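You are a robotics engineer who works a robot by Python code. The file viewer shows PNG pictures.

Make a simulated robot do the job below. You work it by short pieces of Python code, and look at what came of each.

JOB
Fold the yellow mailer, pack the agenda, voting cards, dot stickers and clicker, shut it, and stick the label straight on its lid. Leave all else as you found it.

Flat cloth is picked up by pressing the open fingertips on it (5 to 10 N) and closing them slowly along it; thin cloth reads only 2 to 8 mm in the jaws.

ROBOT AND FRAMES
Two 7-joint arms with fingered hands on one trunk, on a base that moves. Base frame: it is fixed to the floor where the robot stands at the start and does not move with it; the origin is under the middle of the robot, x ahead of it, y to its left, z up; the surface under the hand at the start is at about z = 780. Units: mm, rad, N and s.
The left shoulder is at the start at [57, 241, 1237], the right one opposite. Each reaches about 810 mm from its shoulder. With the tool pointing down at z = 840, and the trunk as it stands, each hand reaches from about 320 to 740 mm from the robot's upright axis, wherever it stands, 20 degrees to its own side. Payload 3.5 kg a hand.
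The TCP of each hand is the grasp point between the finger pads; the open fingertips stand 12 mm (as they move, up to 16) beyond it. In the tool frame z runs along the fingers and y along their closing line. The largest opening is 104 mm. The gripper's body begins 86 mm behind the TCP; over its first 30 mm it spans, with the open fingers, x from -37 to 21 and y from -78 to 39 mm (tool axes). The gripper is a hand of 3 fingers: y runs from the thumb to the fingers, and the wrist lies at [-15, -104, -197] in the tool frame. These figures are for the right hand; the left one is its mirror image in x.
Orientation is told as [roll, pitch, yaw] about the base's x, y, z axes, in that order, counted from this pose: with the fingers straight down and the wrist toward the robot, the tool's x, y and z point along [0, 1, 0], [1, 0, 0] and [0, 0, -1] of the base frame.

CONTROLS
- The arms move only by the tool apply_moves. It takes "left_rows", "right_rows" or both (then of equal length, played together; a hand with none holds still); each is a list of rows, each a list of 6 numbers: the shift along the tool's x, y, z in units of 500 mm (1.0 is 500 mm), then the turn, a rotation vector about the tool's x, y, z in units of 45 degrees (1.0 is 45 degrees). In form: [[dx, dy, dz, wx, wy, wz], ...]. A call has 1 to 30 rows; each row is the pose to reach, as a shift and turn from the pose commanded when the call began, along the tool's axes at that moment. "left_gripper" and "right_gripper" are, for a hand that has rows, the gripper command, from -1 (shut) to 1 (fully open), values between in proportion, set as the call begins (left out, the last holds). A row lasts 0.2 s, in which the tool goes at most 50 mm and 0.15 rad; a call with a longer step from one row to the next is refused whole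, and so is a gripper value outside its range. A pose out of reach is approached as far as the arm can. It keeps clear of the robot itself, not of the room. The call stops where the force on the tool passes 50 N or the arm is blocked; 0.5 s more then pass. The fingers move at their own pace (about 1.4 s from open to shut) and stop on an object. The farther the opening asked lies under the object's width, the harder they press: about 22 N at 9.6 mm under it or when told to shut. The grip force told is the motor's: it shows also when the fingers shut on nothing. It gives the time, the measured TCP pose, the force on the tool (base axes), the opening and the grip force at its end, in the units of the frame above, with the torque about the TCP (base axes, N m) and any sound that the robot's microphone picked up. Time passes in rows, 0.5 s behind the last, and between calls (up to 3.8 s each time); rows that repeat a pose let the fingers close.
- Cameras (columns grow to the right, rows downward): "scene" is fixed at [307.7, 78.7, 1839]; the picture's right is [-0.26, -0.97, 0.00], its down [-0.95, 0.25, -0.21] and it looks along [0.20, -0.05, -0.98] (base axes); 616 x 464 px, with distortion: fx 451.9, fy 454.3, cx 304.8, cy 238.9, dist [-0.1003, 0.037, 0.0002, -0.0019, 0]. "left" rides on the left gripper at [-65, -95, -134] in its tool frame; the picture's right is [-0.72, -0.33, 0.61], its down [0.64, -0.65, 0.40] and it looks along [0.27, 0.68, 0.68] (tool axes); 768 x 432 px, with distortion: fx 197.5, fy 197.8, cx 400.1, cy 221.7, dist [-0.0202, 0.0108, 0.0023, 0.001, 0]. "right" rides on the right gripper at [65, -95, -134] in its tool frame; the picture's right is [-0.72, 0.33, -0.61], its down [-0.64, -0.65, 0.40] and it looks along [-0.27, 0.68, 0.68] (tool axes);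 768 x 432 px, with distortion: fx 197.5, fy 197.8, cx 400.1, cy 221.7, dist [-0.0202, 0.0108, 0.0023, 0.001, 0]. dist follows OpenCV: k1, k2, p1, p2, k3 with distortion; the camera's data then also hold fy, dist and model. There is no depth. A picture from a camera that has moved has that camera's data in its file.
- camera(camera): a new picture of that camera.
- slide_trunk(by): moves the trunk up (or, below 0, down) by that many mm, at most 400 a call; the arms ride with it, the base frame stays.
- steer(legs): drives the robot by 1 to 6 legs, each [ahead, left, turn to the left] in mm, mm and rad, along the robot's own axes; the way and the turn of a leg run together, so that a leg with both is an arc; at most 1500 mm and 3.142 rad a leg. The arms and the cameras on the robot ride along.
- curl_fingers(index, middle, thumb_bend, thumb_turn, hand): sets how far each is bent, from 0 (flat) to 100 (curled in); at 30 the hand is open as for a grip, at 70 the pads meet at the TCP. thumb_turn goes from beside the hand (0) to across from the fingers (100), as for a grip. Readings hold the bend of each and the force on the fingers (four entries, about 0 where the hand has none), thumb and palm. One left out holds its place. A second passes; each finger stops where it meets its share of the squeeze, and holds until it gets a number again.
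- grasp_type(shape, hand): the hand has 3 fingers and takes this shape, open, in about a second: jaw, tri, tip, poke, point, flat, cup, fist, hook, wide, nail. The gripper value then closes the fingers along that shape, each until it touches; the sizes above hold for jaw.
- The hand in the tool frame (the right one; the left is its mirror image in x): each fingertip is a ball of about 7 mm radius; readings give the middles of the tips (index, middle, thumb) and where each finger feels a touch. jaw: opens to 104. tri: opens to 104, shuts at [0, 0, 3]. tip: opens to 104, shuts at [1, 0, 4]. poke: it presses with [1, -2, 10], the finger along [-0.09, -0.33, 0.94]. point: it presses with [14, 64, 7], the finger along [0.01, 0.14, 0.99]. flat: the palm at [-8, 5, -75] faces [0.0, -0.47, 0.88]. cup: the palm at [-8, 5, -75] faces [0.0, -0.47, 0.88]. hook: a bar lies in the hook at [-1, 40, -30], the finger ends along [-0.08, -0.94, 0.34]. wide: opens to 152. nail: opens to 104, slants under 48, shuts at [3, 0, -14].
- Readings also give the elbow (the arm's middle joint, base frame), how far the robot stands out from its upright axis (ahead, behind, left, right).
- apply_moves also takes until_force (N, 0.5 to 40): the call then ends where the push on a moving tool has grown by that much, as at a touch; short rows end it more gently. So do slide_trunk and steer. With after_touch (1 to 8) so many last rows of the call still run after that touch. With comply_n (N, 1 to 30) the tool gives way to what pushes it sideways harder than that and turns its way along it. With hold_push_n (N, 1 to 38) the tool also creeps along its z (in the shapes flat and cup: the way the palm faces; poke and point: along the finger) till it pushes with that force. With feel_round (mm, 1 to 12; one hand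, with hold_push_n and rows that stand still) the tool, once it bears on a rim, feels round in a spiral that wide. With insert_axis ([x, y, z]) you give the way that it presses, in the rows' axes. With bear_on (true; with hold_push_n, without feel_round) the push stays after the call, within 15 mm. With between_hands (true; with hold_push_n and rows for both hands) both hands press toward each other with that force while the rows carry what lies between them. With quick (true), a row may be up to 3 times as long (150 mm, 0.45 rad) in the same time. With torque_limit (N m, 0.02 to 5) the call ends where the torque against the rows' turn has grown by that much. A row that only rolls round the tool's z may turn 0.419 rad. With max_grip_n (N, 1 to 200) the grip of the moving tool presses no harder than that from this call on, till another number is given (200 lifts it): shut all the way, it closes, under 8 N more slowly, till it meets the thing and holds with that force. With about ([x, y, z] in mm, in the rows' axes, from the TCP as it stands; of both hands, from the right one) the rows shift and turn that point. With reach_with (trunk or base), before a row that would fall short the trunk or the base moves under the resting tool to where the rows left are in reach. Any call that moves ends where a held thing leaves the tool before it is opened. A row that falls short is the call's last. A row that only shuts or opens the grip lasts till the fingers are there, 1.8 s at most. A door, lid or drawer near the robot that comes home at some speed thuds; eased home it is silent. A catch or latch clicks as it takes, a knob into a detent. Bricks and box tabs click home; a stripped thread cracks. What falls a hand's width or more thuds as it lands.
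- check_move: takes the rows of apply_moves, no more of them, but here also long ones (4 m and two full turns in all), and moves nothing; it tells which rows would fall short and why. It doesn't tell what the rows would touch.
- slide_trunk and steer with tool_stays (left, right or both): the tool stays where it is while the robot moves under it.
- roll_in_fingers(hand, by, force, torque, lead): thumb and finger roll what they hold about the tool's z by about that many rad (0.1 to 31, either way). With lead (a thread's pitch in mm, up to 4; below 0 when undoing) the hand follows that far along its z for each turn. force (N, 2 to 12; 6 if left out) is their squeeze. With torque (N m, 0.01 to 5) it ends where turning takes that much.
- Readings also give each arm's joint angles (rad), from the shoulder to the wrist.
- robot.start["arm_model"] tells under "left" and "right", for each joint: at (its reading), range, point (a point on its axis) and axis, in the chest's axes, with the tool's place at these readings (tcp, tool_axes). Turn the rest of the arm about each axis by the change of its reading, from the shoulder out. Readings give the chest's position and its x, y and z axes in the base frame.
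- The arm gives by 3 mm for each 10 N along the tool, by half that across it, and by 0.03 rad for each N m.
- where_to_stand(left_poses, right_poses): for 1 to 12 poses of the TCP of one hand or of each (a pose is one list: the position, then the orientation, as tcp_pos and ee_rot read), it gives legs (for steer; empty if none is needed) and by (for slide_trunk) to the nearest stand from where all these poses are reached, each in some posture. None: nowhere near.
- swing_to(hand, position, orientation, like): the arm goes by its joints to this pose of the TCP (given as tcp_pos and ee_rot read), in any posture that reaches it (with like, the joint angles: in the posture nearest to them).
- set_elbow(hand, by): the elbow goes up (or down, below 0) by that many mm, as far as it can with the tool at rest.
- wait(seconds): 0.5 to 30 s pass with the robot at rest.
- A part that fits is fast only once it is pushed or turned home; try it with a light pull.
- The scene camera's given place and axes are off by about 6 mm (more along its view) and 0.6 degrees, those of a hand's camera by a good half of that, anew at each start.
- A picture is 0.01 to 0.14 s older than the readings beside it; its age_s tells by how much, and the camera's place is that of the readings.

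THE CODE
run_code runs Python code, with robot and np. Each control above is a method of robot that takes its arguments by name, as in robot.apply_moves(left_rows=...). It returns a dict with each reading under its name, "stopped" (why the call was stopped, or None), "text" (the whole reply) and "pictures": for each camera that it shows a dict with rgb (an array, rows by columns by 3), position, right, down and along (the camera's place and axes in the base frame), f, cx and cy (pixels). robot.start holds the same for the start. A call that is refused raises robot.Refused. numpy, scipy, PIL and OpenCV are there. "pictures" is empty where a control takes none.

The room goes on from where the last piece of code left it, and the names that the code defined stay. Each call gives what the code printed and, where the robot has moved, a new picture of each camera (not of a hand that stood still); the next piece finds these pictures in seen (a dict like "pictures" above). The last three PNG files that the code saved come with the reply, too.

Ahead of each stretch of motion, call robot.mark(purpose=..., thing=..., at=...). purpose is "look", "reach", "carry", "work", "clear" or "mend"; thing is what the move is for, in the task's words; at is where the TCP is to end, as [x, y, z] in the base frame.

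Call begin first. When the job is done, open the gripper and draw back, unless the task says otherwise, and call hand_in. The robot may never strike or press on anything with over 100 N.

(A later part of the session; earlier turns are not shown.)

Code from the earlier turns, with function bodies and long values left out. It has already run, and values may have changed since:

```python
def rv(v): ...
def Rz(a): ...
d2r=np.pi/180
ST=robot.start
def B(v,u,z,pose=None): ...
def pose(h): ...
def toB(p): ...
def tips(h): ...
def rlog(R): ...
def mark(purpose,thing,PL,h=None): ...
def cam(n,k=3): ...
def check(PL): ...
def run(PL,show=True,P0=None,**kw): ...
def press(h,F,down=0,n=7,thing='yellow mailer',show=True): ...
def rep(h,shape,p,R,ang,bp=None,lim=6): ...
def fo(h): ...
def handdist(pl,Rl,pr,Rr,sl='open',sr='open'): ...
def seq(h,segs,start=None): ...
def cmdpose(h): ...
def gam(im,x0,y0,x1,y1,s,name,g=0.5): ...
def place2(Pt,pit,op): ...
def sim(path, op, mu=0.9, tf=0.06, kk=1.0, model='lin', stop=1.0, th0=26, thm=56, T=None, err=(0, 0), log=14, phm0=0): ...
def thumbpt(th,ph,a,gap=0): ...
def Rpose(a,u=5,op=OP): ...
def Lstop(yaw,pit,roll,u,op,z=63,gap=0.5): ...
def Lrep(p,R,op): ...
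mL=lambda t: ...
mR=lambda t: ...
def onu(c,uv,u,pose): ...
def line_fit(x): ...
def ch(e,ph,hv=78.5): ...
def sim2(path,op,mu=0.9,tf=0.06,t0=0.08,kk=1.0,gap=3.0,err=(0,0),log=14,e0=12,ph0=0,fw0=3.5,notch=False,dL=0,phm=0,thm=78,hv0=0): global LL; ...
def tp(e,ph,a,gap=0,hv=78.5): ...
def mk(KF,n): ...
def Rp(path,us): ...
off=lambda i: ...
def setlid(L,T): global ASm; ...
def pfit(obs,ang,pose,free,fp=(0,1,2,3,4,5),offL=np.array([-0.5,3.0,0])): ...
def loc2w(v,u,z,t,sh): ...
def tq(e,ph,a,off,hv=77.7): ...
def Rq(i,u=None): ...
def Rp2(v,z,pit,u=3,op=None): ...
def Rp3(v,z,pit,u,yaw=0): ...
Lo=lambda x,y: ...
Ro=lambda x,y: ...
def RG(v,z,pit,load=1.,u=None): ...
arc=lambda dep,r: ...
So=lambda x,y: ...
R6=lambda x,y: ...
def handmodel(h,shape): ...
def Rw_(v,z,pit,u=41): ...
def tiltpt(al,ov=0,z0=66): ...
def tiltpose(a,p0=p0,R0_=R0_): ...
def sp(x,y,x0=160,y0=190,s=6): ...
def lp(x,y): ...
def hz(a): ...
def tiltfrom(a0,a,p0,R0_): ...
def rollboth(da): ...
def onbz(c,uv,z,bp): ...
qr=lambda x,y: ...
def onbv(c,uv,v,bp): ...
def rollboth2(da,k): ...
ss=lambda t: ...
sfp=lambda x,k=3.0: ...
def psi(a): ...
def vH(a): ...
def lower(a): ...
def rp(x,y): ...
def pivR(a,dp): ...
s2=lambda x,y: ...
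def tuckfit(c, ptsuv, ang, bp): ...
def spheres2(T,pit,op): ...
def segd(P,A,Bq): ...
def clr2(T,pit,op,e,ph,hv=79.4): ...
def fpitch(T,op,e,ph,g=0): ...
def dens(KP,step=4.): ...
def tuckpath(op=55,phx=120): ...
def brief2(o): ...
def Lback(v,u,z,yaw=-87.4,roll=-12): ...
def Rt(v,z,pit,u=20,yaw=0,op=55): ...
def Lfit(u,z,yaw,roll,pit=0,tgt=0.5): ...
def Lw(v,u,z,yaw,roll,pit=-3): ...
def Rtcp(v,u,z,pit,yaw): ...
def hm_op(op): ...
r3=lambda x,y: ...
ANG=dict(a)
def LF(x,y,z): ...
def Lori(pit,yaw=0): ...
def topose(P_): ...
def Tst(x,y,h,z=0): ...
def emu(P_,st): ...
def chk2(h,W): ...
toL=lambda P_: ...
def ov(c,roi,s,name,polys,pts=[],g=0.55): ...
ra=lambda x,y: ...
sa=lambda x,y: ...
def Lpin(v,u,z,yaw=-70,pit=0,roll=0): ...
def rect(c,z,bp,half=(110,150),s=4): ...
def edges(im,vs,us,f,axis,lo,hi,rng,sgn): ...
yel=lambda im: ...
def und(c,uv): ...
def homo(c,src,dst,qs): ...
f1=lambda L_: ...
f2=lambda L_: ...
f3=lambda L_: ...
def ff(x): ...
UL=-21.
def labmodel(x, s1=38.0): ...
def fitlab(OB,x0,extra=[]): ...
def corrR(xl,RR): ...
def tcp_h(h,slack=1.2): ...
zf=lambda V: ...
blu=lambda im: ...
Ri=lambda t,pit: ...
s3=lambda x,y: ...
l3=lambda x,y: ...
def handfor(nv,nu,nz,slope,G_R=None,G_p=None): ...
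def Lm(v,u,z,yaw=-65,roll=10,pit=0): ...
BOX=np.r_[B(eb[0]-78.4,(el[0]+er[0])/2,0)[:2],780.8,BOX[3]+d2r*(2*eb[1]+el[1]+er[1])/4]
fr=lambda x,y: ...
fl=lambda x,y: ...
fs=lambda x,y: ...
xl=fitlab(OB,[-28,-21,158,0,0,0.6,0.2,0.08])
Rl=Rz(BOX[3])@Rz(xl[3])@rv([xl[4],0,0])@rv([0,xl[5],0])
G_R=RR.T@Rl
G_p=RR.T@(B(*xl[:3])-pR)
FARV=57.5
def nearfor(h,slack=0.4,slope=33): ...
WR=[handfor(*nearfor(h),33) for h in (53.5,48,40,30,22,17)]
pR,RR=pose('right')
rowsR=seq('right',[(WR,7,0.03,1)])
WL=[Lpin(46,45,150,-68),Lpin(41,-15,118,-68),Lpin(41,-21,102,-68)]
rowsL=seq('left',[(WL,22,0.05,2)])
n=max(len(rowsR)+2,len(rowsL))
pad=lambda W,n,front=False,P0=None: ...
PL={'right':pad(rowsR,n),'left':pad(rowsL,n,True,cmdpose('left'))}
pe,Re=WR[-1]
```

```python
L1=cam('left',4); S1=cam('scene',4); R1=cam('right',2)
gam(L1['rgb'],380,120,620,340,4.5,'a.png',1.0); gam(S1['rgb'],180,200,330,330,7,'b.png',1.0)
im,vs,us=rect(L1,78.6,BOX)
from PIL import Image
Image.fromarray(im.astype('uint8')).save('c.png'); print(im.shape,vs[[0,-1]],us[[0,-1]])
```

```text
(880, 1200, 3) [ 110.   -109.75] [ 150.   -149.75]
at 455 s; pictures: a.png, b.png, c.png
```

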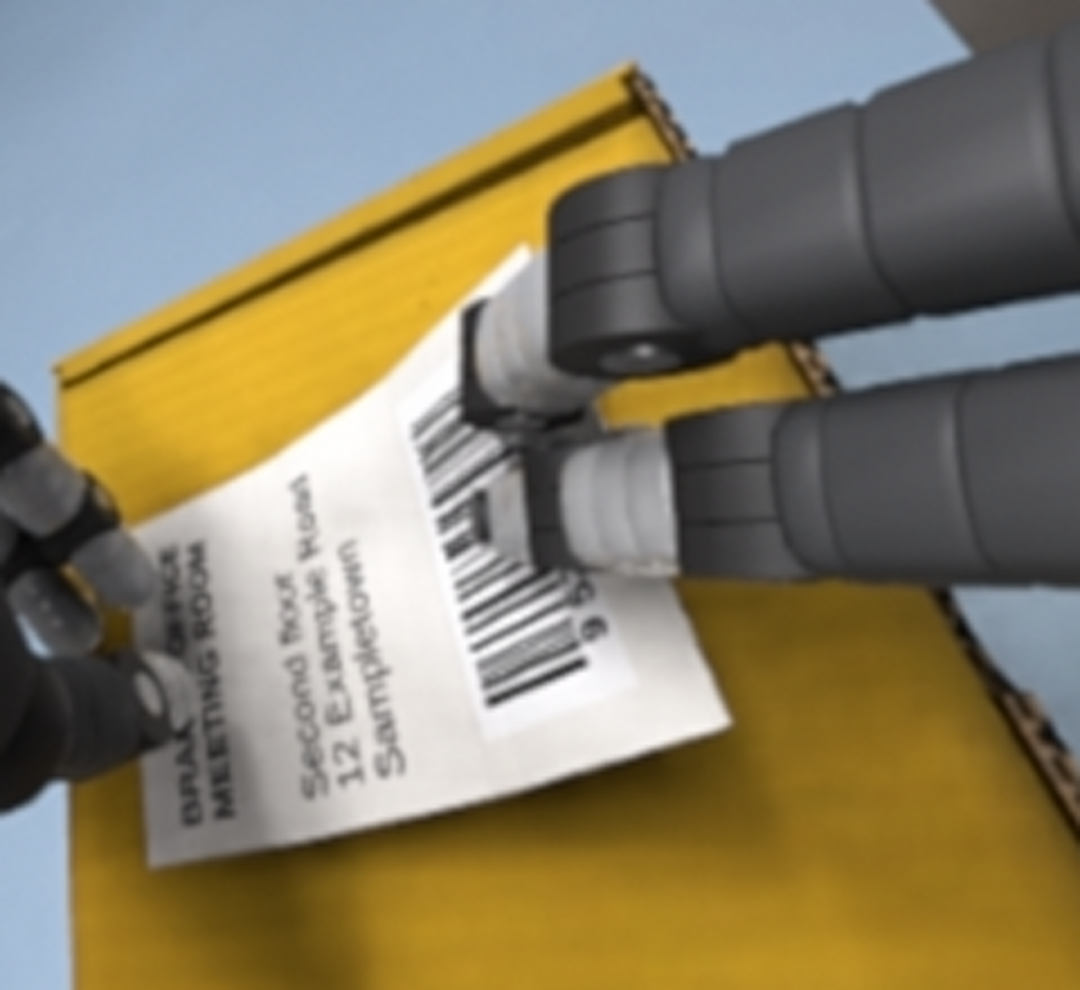

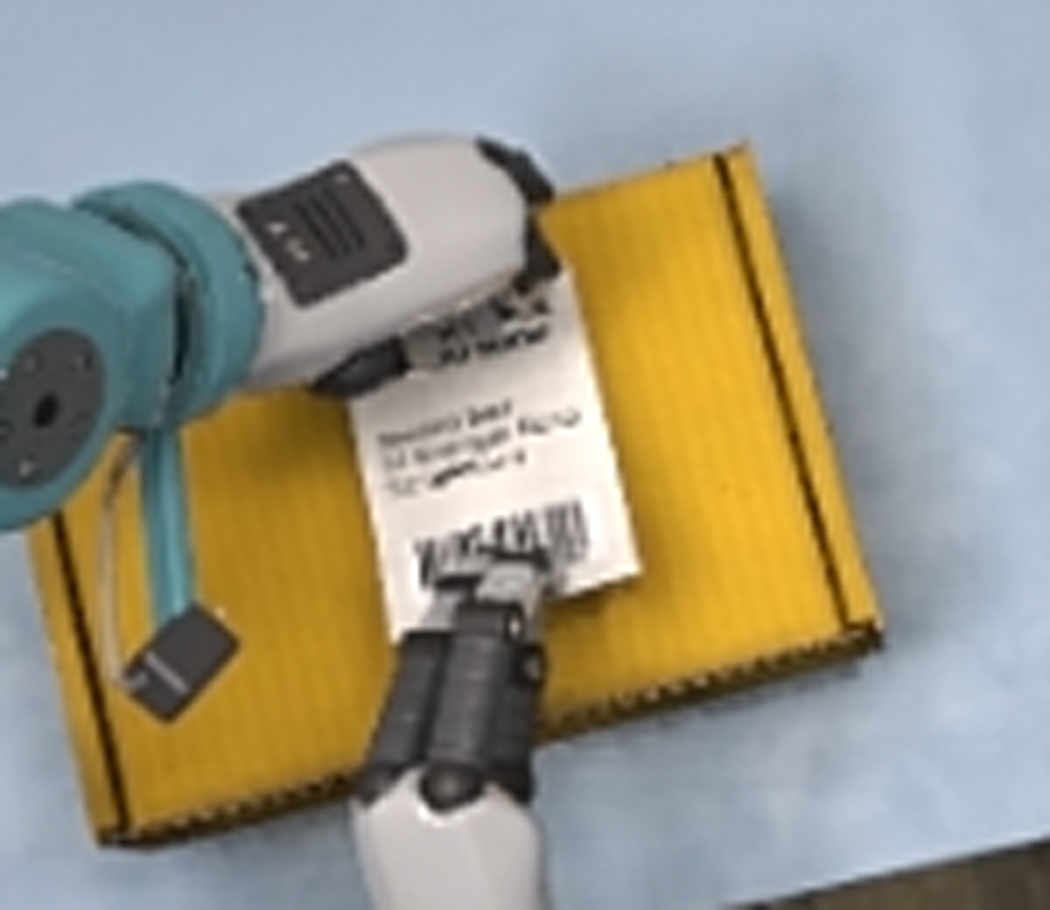

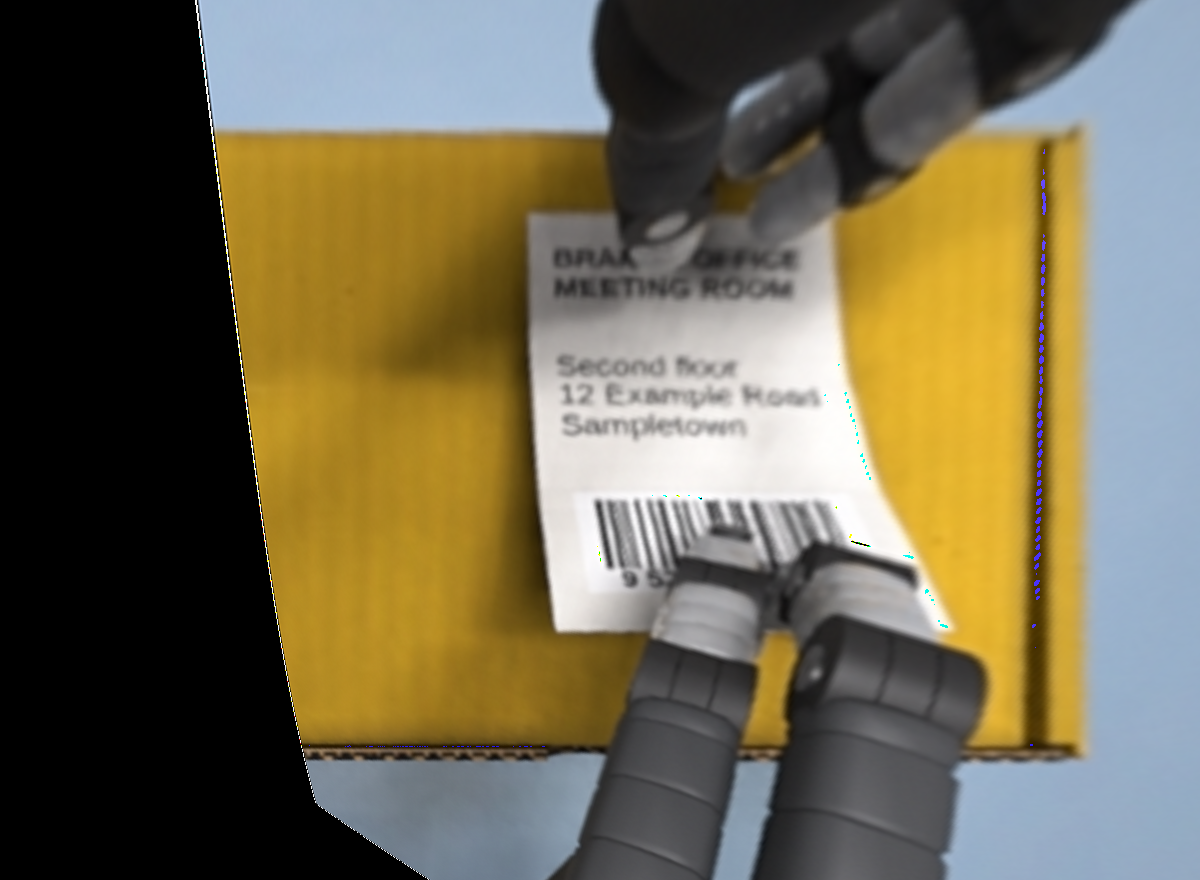

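```python
r=press('left',10,down=15,n=9,thing='label')
print([toB(t).round(1) for t in tips('left')], ST['left_touch'])
L1=cam('left',3); S1=cam('scene',3); R1=cam('right',2)
gam(L1['rgb'],380,120,620,340,4.5,'a.png',1.0); gam(R1['rgb'],290,180,470,340,6,'b.png',0.8)
im,vs,us=rect(L1,78.6,BOX); Image.fromarray(im.clip(0,255).astype('uint8')).save('c.png')
```

```text
t 457.2 stopped: None {}
  l box [ 41.4 -20.6  87.3] rot [-0.    0.   -1.19] F [-1.1, 1.2, 8.0] T [0.01, 0.03, -0.03] open 11.7 grip 0.1 ff [1.6, 3.3, 0.0, 0.0, 3.2, 0.1] q [ 1.47  0.2  -1.73  1.12 -1.3   0.74  2.51]
  r box [-44.4 -19.8 110.1] rot [-0.56 -1.12  0.2 ] F [1.1, -0.1, -1.3] T [-0.03, -0.03, 0.03] open 0.0 grip 8.9 ff [3.5, 3.7, 0.1, 0.1, 7.0, 0.0] q [ 0.53 -0.06 -1.45  1.29 -1.38 -1.85  1.42]
  >> ['stops so far: 1, the hardest at 51 N']
[array([ 40.6, -33.8,  83.2]), array([ 55.3, -26.9,  83.5]), array([36.6, -8.9, 84.6])] [[-5.7, 13.7, 11.6], [7.6, 9.0, 10.9], [-3.5, -15.6, 12.0]]
at 457 s; pictures: scene, left, a.png, b.png, c.png
```

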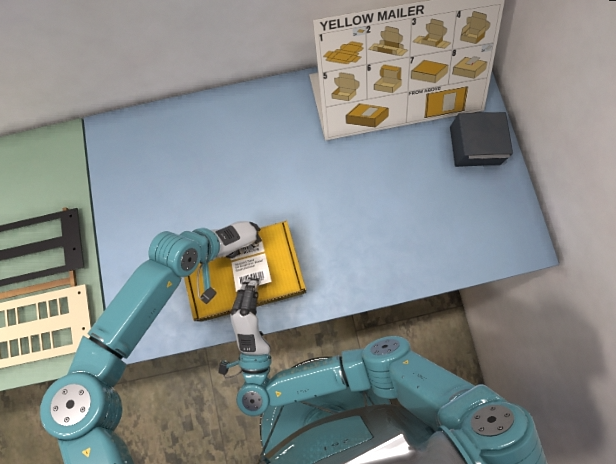

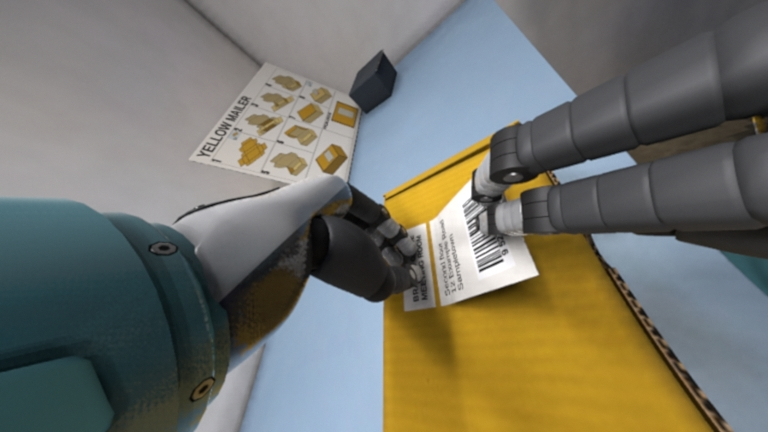

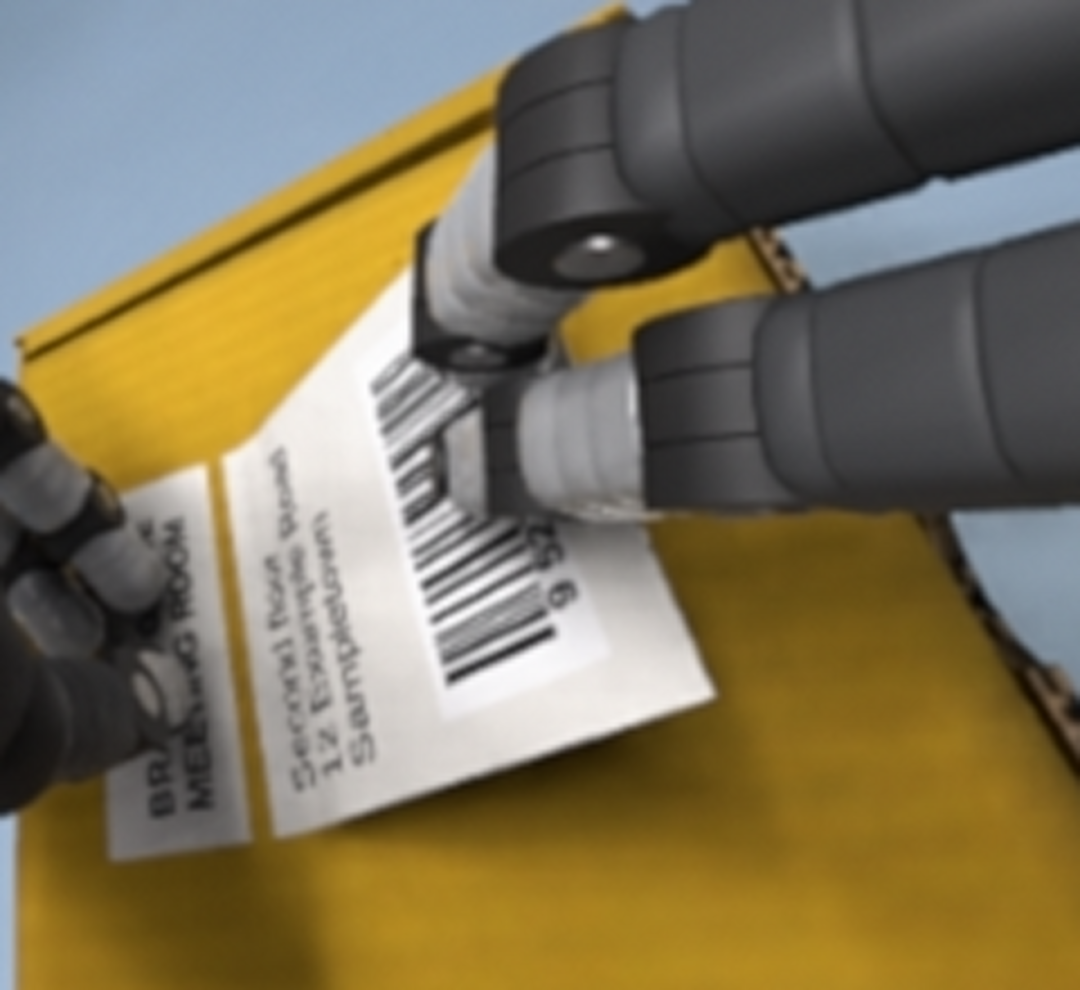

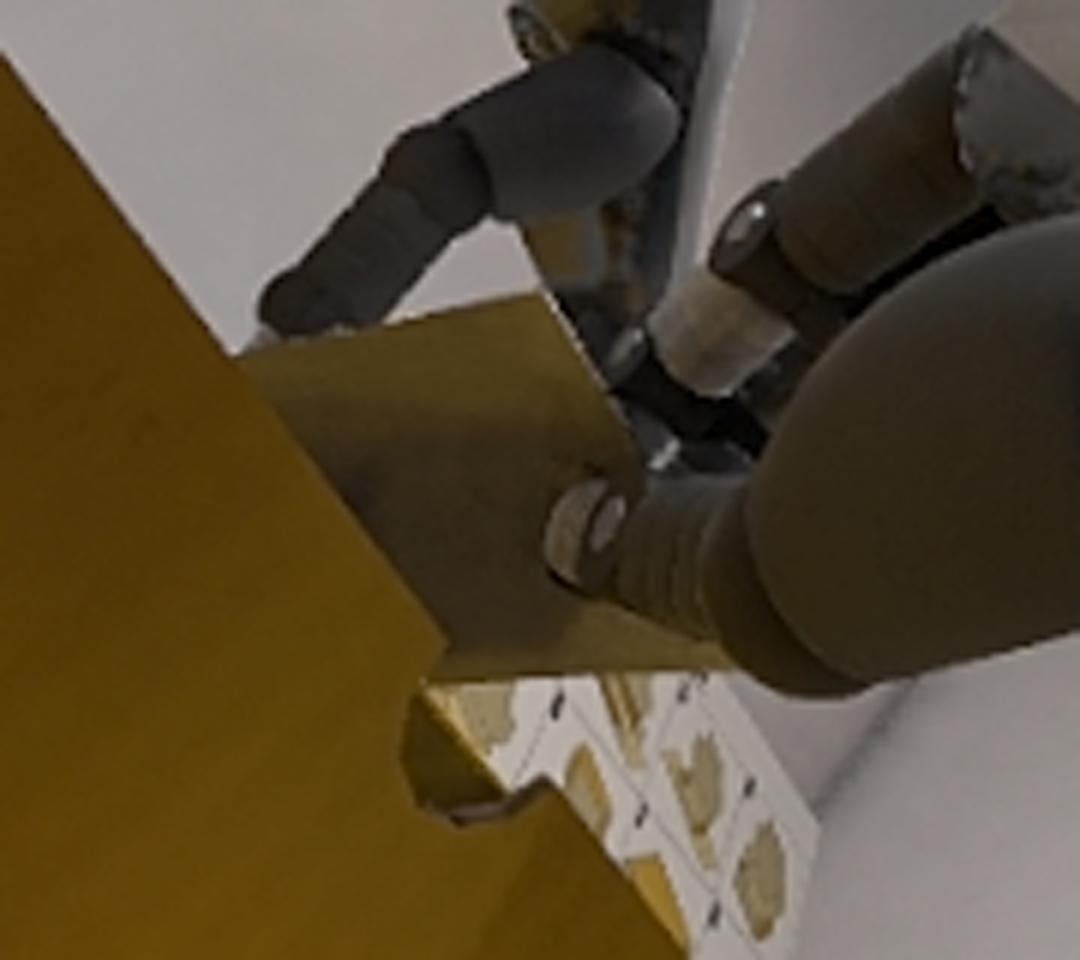

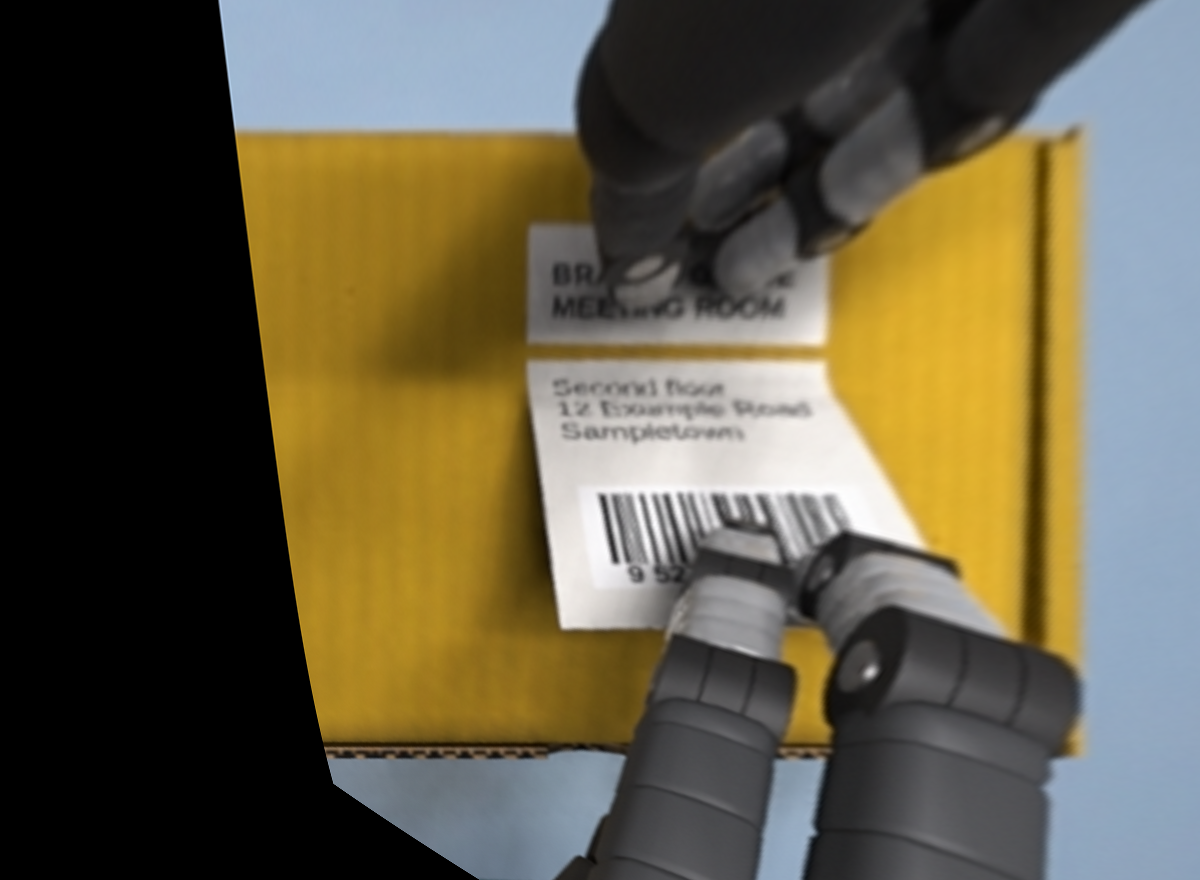

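```python
p,R=cmdpose('right'); PL={'right':[(p,R)]}
mark('clear','label',PL); r=run(PL,right_gripper=2*16/152-1)
print([toB(t).round(1) for t in tips('right')], ST['right_touch'])
L1=cam('left',3); R1=cam('right',3)
gam(L1['rgb'],380,120,620,340,4.5,'a.png',1.0); gam(R1['rgb'],290,180,470,340,6,'b.png',0.8)
```

```text
t 458.7 stopped: None {}
  l box [ 41.5 -21.1  87.8] rot [-0.   -0.01 -1.19] F [-0.7, -0.9, 9.8] T [-0.04, -0.05, -0.03] open 8.0 grip 0.1 ff [0.7, 7.0, 0.0, 0.1, 2.4, 0.0] q [ 1.47  0.2  -1.72  1.12 -1.3   0.74  2.5 ]
  r box [-45.1 -19.6 110.6] rot [-0.56 -1.12  0.2 ] F [0.6, 1.7, 0.1] T [0.0, -0.03, 0.05] open 20.4 grip 0.1 ff [0.0, 0.1, 0.0, 0.1, 0.5, 0.0] q [ 0.53 -0.06 -1.45  1.29 -1.38 -1.85  1.42]
  >> ['stops so far: 1, the hardest at 51 N']
[array([-34. , -14.7, 120.5]), array([-38.1, -30.5, 124.7]), array([-51. , -21.2,  91.9])] [None, None, [0.5, -13.2, 1.7]]
at 459 s; pictures: scene, right, left, a.png, b.png
```

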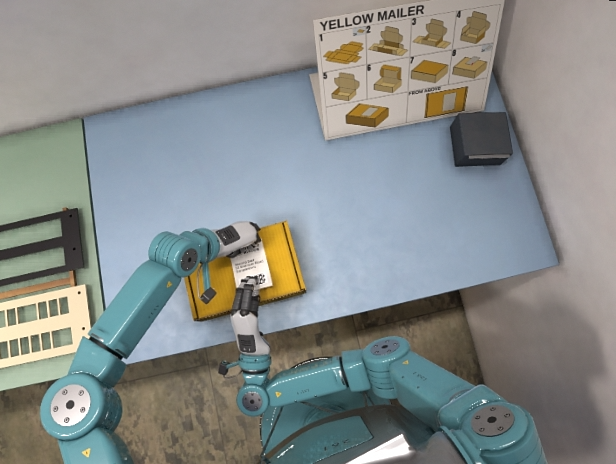

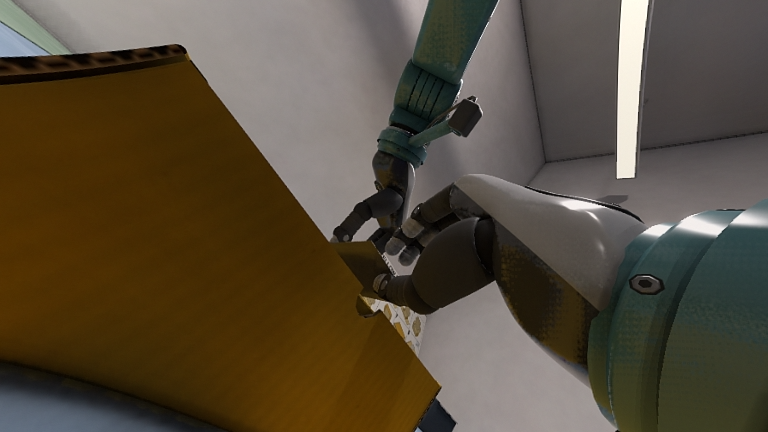

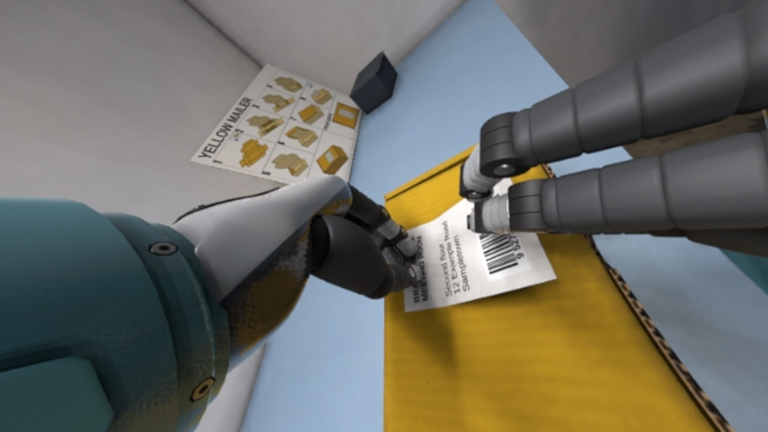

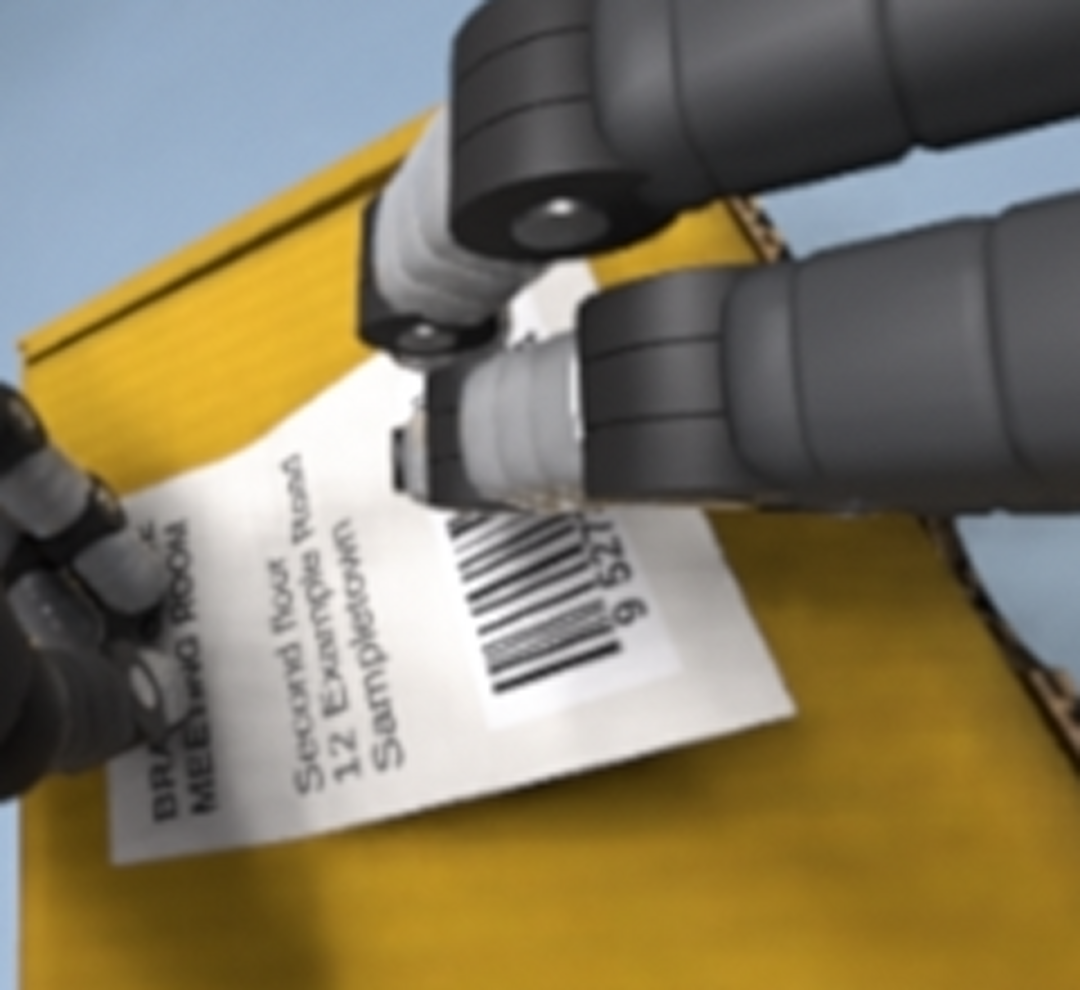

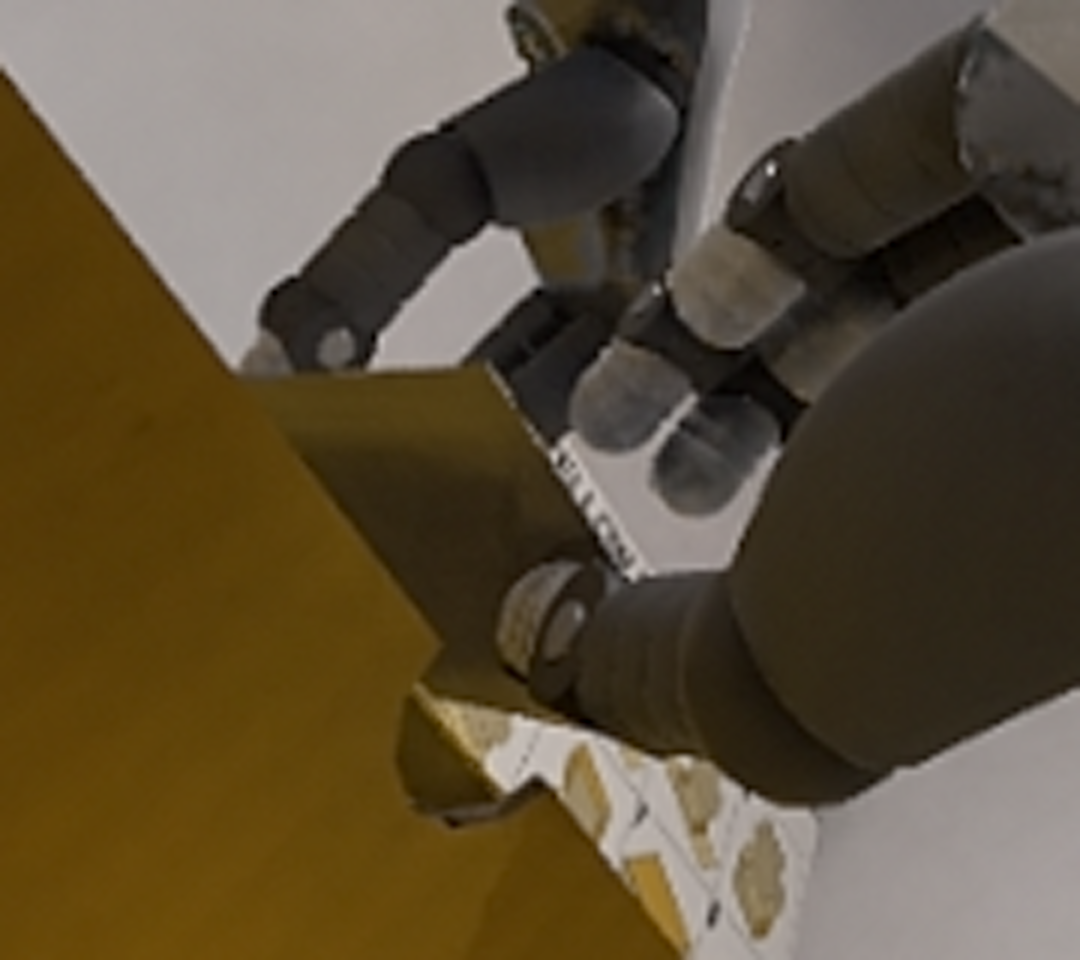

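```python
p,R=pose('right')
S,N=handmodel('right',20.4); W=p+S[:,:3]@R.T
for w,s,n in zip(W,S,N):
    if n=='thumb': print(toB(w).round(1),round(s[3],1))
for dv,dz in ((0,0),(-4,1),(-8,2),(-12,3),(-16,4),(-20,5),(-26,7),(-32,10)):
    print(dv,dz,rep('right',20.4,p+[dv,0,dz],R,ANG,BOX,lim=14))
print([toB(t).round(1) for t in tips('left')], ST['left_touch'])
pl,Rl_=pose('left')
print([toB(pl+Rl_@np.array(t)).round(1) for t in ST['left_touch'] if t is not None], toB(p+R@np.array(ST['right_touch'][2])).round(1))
```

```text
[-126.    15.9  121.1] 16.0
[-119.3   11.4  115.1] 15.0
[-112.6    6.9  109.1] 14.0
[-105.9    2.4  103. ] 13.0
[-99.1  -2.1  97. ] 12.0
[-88.6  -6.7  95.2] 10.8
[-78.  -11.4  93.3] 9.7
[-67.5 -16.   91.4] 8.5
[-58.9 -19.1  92.4] 8.0
[-50.4 -22.2  93.4] 7.5
0 0 {'front/thumb': 5.3, 'lid/thumb': 8.1, 'tuck/thumb': 9.1}
-4 1 {'front/thumb': 6.7, 'lid/thumb': 9.2, 'tuck/thumb': 9.8}
-8 2 {'front/thumb': 6.8, 'lid/thumb': 10.3, 'tuck/thumb': 10.3}
-12 3 {'front/thumb': 7.6, 'lid/thumb': 11.5, 'tuck/thumb': 11.5}
-16 4 {'front/thumb': 9.4, 'lid/thumb': 13.5, 'tuck/thumb': 13.5}
-20 5 {'front/thumb': 11.0}
-26 7 {}
-32 10 {}
[array([ 40.7, -34.4,  83.8]), array([ 56.1, -27.8,  84.4]), array([37.7, -9.1, 84.9])] [[-7.7, 13.8, 11.2], [7.9, 9.7, 12.6], [-2.5, -14.8, 12.1]]
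[array([ 39.4, -36.9,  76.7]), array([ 52.4, -27.3,  75.3]), array([33.8, -8.4, 75.6])] [-49.1 -20.9  98. ]
at 459 s; pictures: none, as the robot has not moved
```

```python
p,R=cmdpose('right'); PL={'right':[(p+[-4*k,0,1.0*k],R) for k in range(1,7)]}
mark('clear','label',PL); r=run(PL,until_force=2.5)
print([toB(t).round(1) for t in tips('right')], ST['right_touch'])
L1=cam('left',3); R1=cam('right',3)
gam(L1['rgb'],380,120,620,340,4.5,'a.png',1.0); gam(R1['rgb'],290,180,470,340,6,'b.png',0.8)
im,vs,us=rect(L1,78.6,BOX); Image.fromarray(im.clip(0,255).astype('uint8')).save('c.png')
```

```text
t 459.7 stopped: stopped in row 2 (right hand): the force on the tool changed by as much as was asked; the commanded pose now lies on the row's line, as far along as the tool got {}
  l box [ 41.7 -20.8  87.7] rot [-0.   -0.01 -1.19] F [0.9, -2.0, 7.7] T [-0.06, -0.03, -0.01] open 10.7 grip 4.7 ff [0.0, 6.4, 0.0, 0.0, 1.1, 0.0] q [ 1.47  0.2  -1.72  1.12 -1.3   0.73  2.5 ]
  r box [-43.5 -22.2 112. ] rot [-0.56 -1.12  0.19] F [-1.5, 0.5, -0.3] T [0.01, -0.03, 0.01] open 15.8 grip 0.0 ff [0.1, 0.0, 0.0, 0.0, 0.6, 0.1] q [ 0.53 -0.06 -1.45  1.3  -1.38 -1.85  1.41]
  >> ['stops so far: 1, the hardest at 51 N', "stopped in row 2 (right hand): the force on the tool changed by as much as was asked; the commanded pose now lies on the row's line, as far along as the tool got"]
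[array([-32.3, -17.4, 121.9]), array([-36.6, -33.1, 126.1]), array([-47.6, -26.3,  97.7])] [None, None, [-0.8, -8.0, 4.5]]
at 460 s; pictures: scene, right, a.png, b.png, c.png
```

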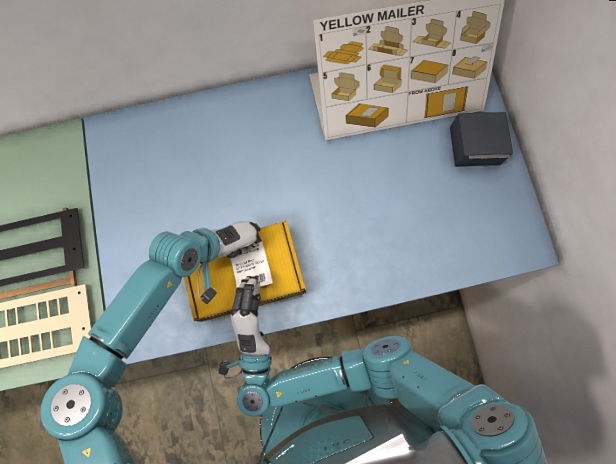

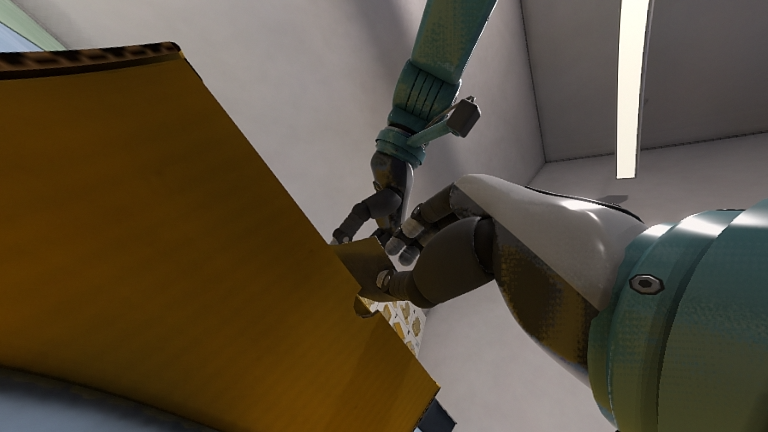

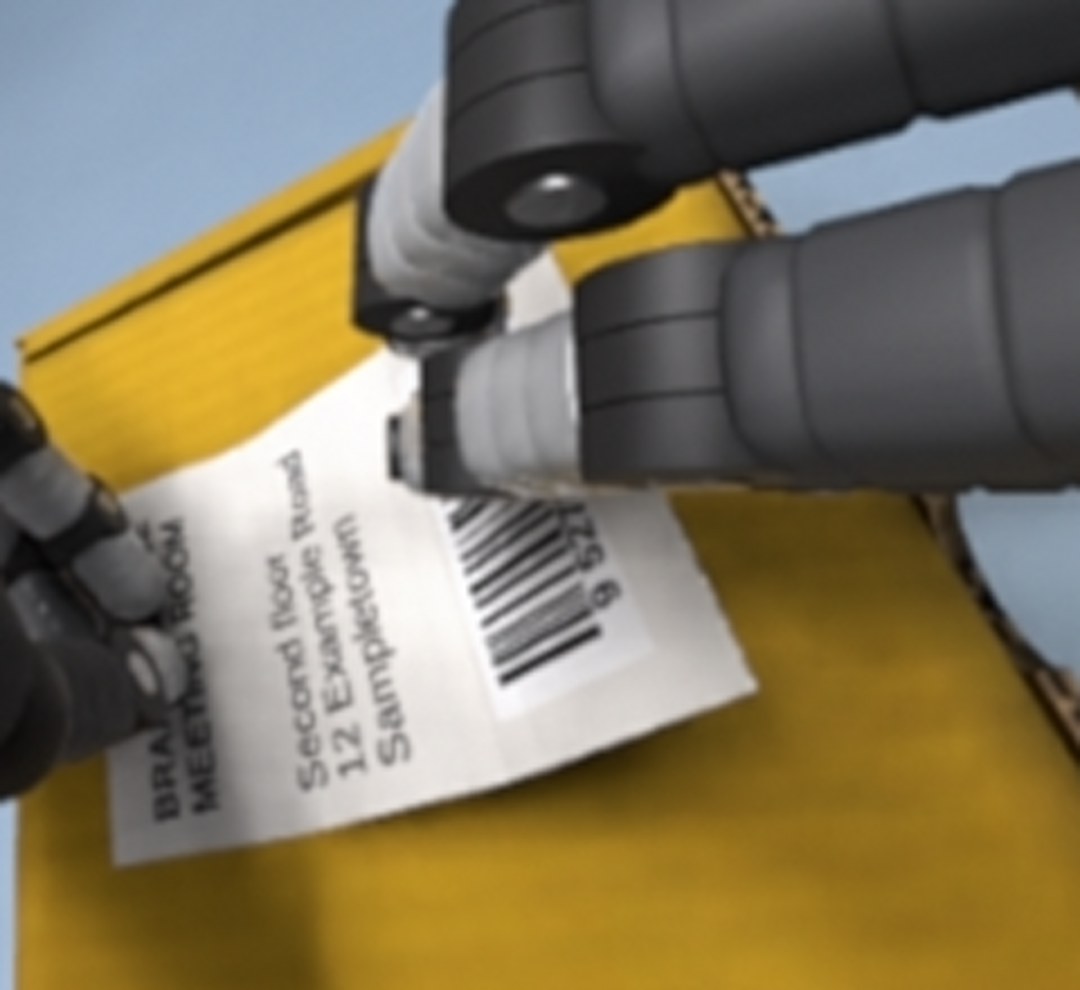

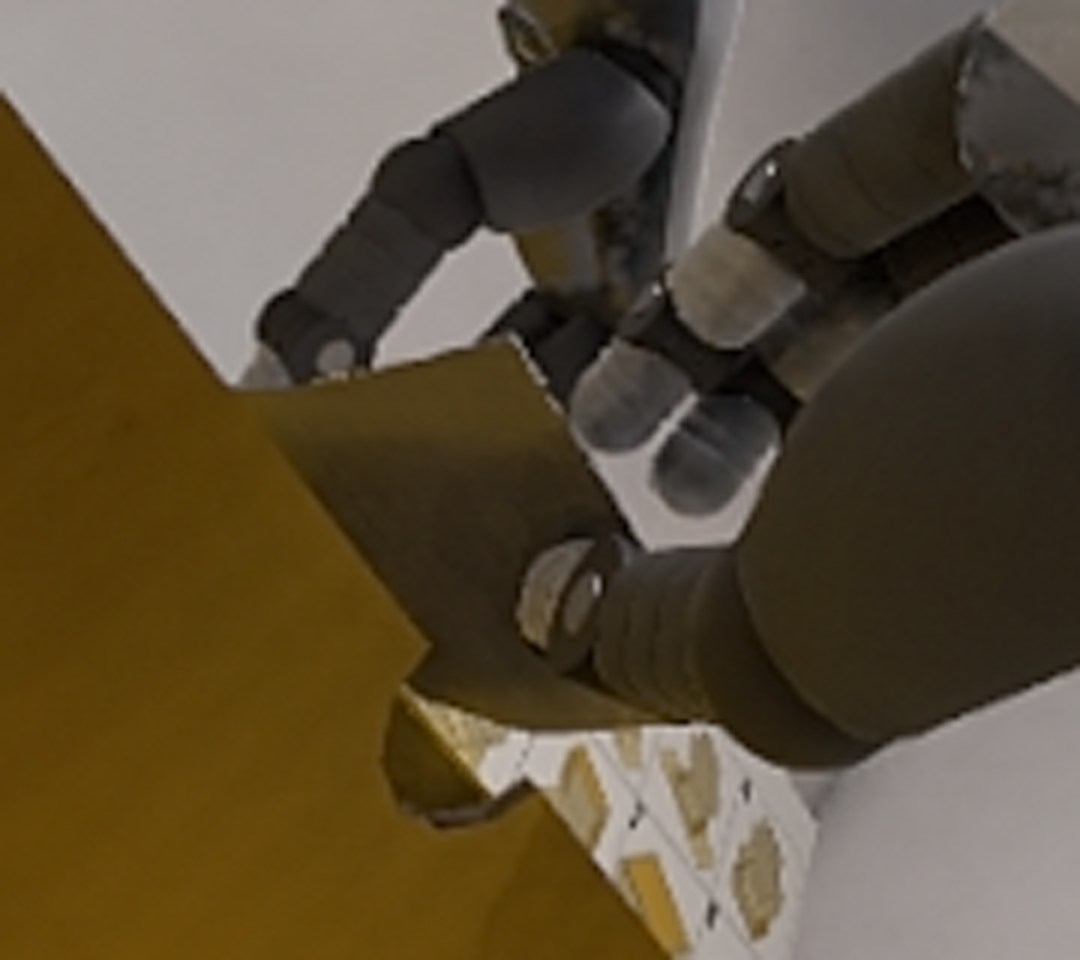

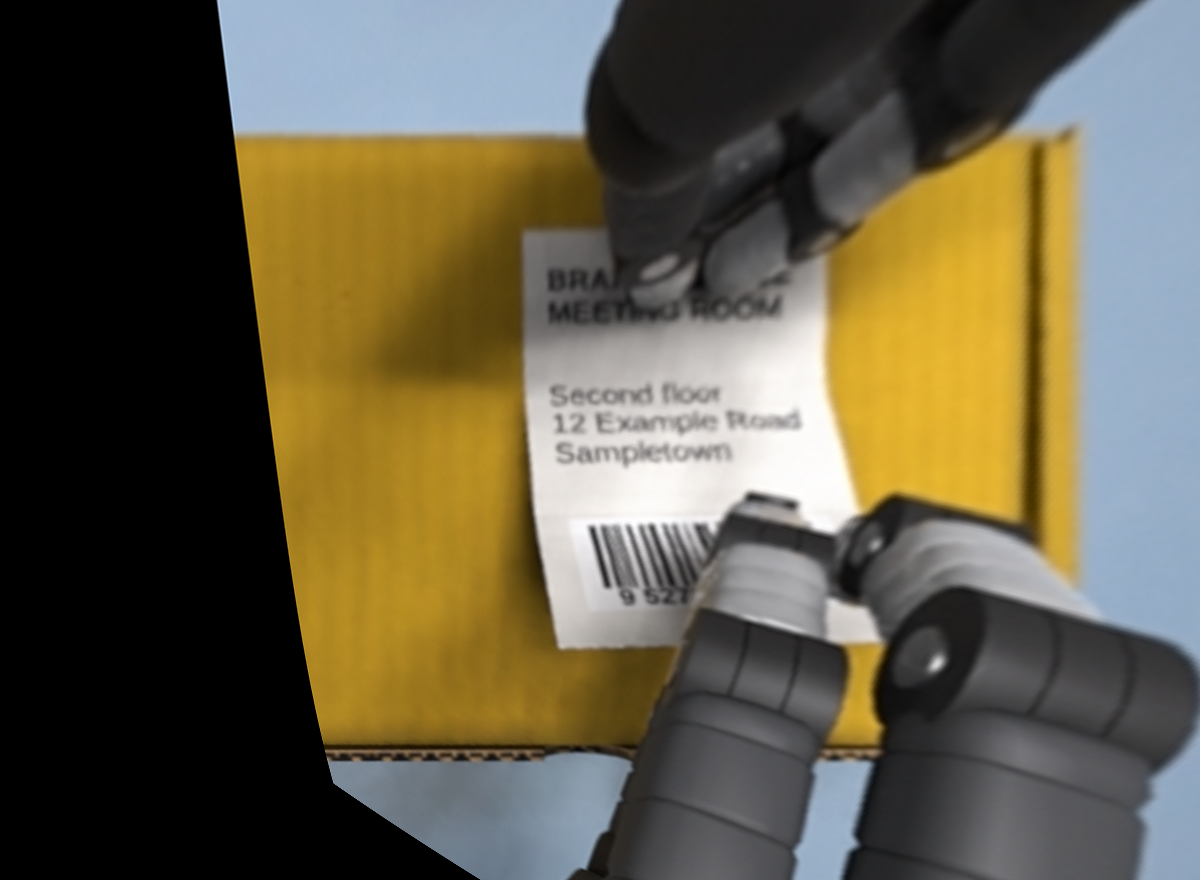

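```python
S1=cam('scene',4)
gam(S1['rgb'],215,225,290,300,14,'a.png',1.0)
cl=toB(L1['position']); print('camL',cl.round(1),'camR',toB(R1['position']).round(1))
# left edge of label in the rectified left picture -> height profile
g=im[...,2].astype(float)
for y in range(240,650,25):
    pr=g[y-2:y+3,500:600].mean(0); d=np.clip(np.diff(pr),0,None); d=np.where(d>0.4*d.max(),d,0); x=500.5+(np.arange(len(d))*d).sum()/d.sum()
    q=np.array([110-y/4,150-x/4,78.6]); u0=19.2; t=(u0-cl[1])/(q[1]-cl[1]); print(y,round(x,1),(cl+t*(q-cl)).round(1))
print(pose('right')[0],cmdpose('right')[0],toB(pose('right')[0]+pose('right')[1]@np.array(ST['right_touch'][2])).round(1))
print(r['text'])
```

```text
camL [-51.4  43.9 221. ] camR [-175.3   76.8   67.2]
240 521.7 [51.6 19.2 76.4]
265 522.0 [44.9 19.2 76.9]
290 522.5 [38.2 19.2 77.5]
315 531.8 [24.6 19.2 90. ]
340 522.6 [25.5 19.2 77.7]
365 523.5 [18.5 19.2 79.1]
390 528.1 [ 9.5 19.2 85.3]
415 533.6 [ 0.8 19.2 92.2]
440 527.6 [-2.2 19.2 84.7]
465 530.0 [-9.2 19.2 87.8]
490 531.6 [-15.5  19.2  89.8]
515 533.9 [-22.   19.2  92.6]
540 558.7 [-32.   19.2 116.3]
565 542.8 [-34.6  19.2 102.2]
590 546.9 [-40.2  19.2 106.2]
615 551.9 [-45.5  19.2 110.7]
640 556.4 [-50.4  19.2 114.5]
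[435.8 168.5 892.8] [435.8 168.5 892.8] [-43.3 -25.3 103.3]
t: 459.7
left_tcp_pos: [521.0, 170.0, 868.5]
left_ee_rot: [-0.002, -0.007, -1.193]
left_contact_force: [0.9, -2.0, 7.7]
left_still pressing with: 10
left_ft_torque: [-0.06, -0.03, -0.01]
left_opening: 10.7
left_grasp_force: 4.7
left_shape: jaw
left_bend: [70.0, 68.0, 65.0, 100.0]
left_finger forces: [0.0, 6.4, 0.0, 0.0, 1.1, 0.0]
left_fingertips: [[-6.4, 8.9, 3.2], [11.0, 10.6, 3.1], [-0.8, -9.6, 1.9]]
left_touch: [-, [8.1, 8.7, 11.7], [-5.1, -11.2, 11.2]]
left_joint angles: [1.466, 0.197, -1.724, 1.119, -1.302, 0.731, 2.501]
left_elbow: [286.0, 438.6, 1143.2]
right_tcp_pos: [435.8, 168.5, 892.8]
right_ee_rot: [-0.561, -1.119, 0.194]
right_contact_force: [-1.5, 0.5, -0.3]
right_ft_torque: [0.01, -0.03, 0.01]
right_opening: 15.8
right_grasp_force: 0.0
right_shape: wide
right_bend: [65.0, 64.0, 64.0, 100.0]
right_finger forces: [0.1, 0.0, 0.0, 0.0, 0.6, 0.1]
right_fingertips: [[5.6, 14.1, 4.0], [-11.2, 14.7, 4.8], [-1.7, -15.0, 3.3]]
right_touch: [-, -, [-0.8, -8.0, 4.5]]
right_joint angles: [0.532, -0.063, -1.452, 1.302, -1.382, -1.854, 1.408]
right_elbow: [205.5, -52.6, 940.9]
right joints allow a turn about the tool's z of: [0.175, -3.84]
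trunk travel left (down, up): [-310.0, 444.0]
robot x, y, heading: [-17.3, 101.7, 0.194]
stands out: [590.0, 240.0, 342.0, 297.0]
chest position: [28.4, 111.0, 1216.2]
chest axes: [[0.9751, 0.1876, -0.1186], [-0.1889, 0.982, 0.0001], [0.1165, 0.0223, 0.9929]]
stops so far: 1, the hardest at 51 N
stopped in row 2 (right hand): the force on the tool changed by as much as was asked; the commanded pose now lies on the row's line, as far along as the tool got
at 460 s; pictures: a.png
```

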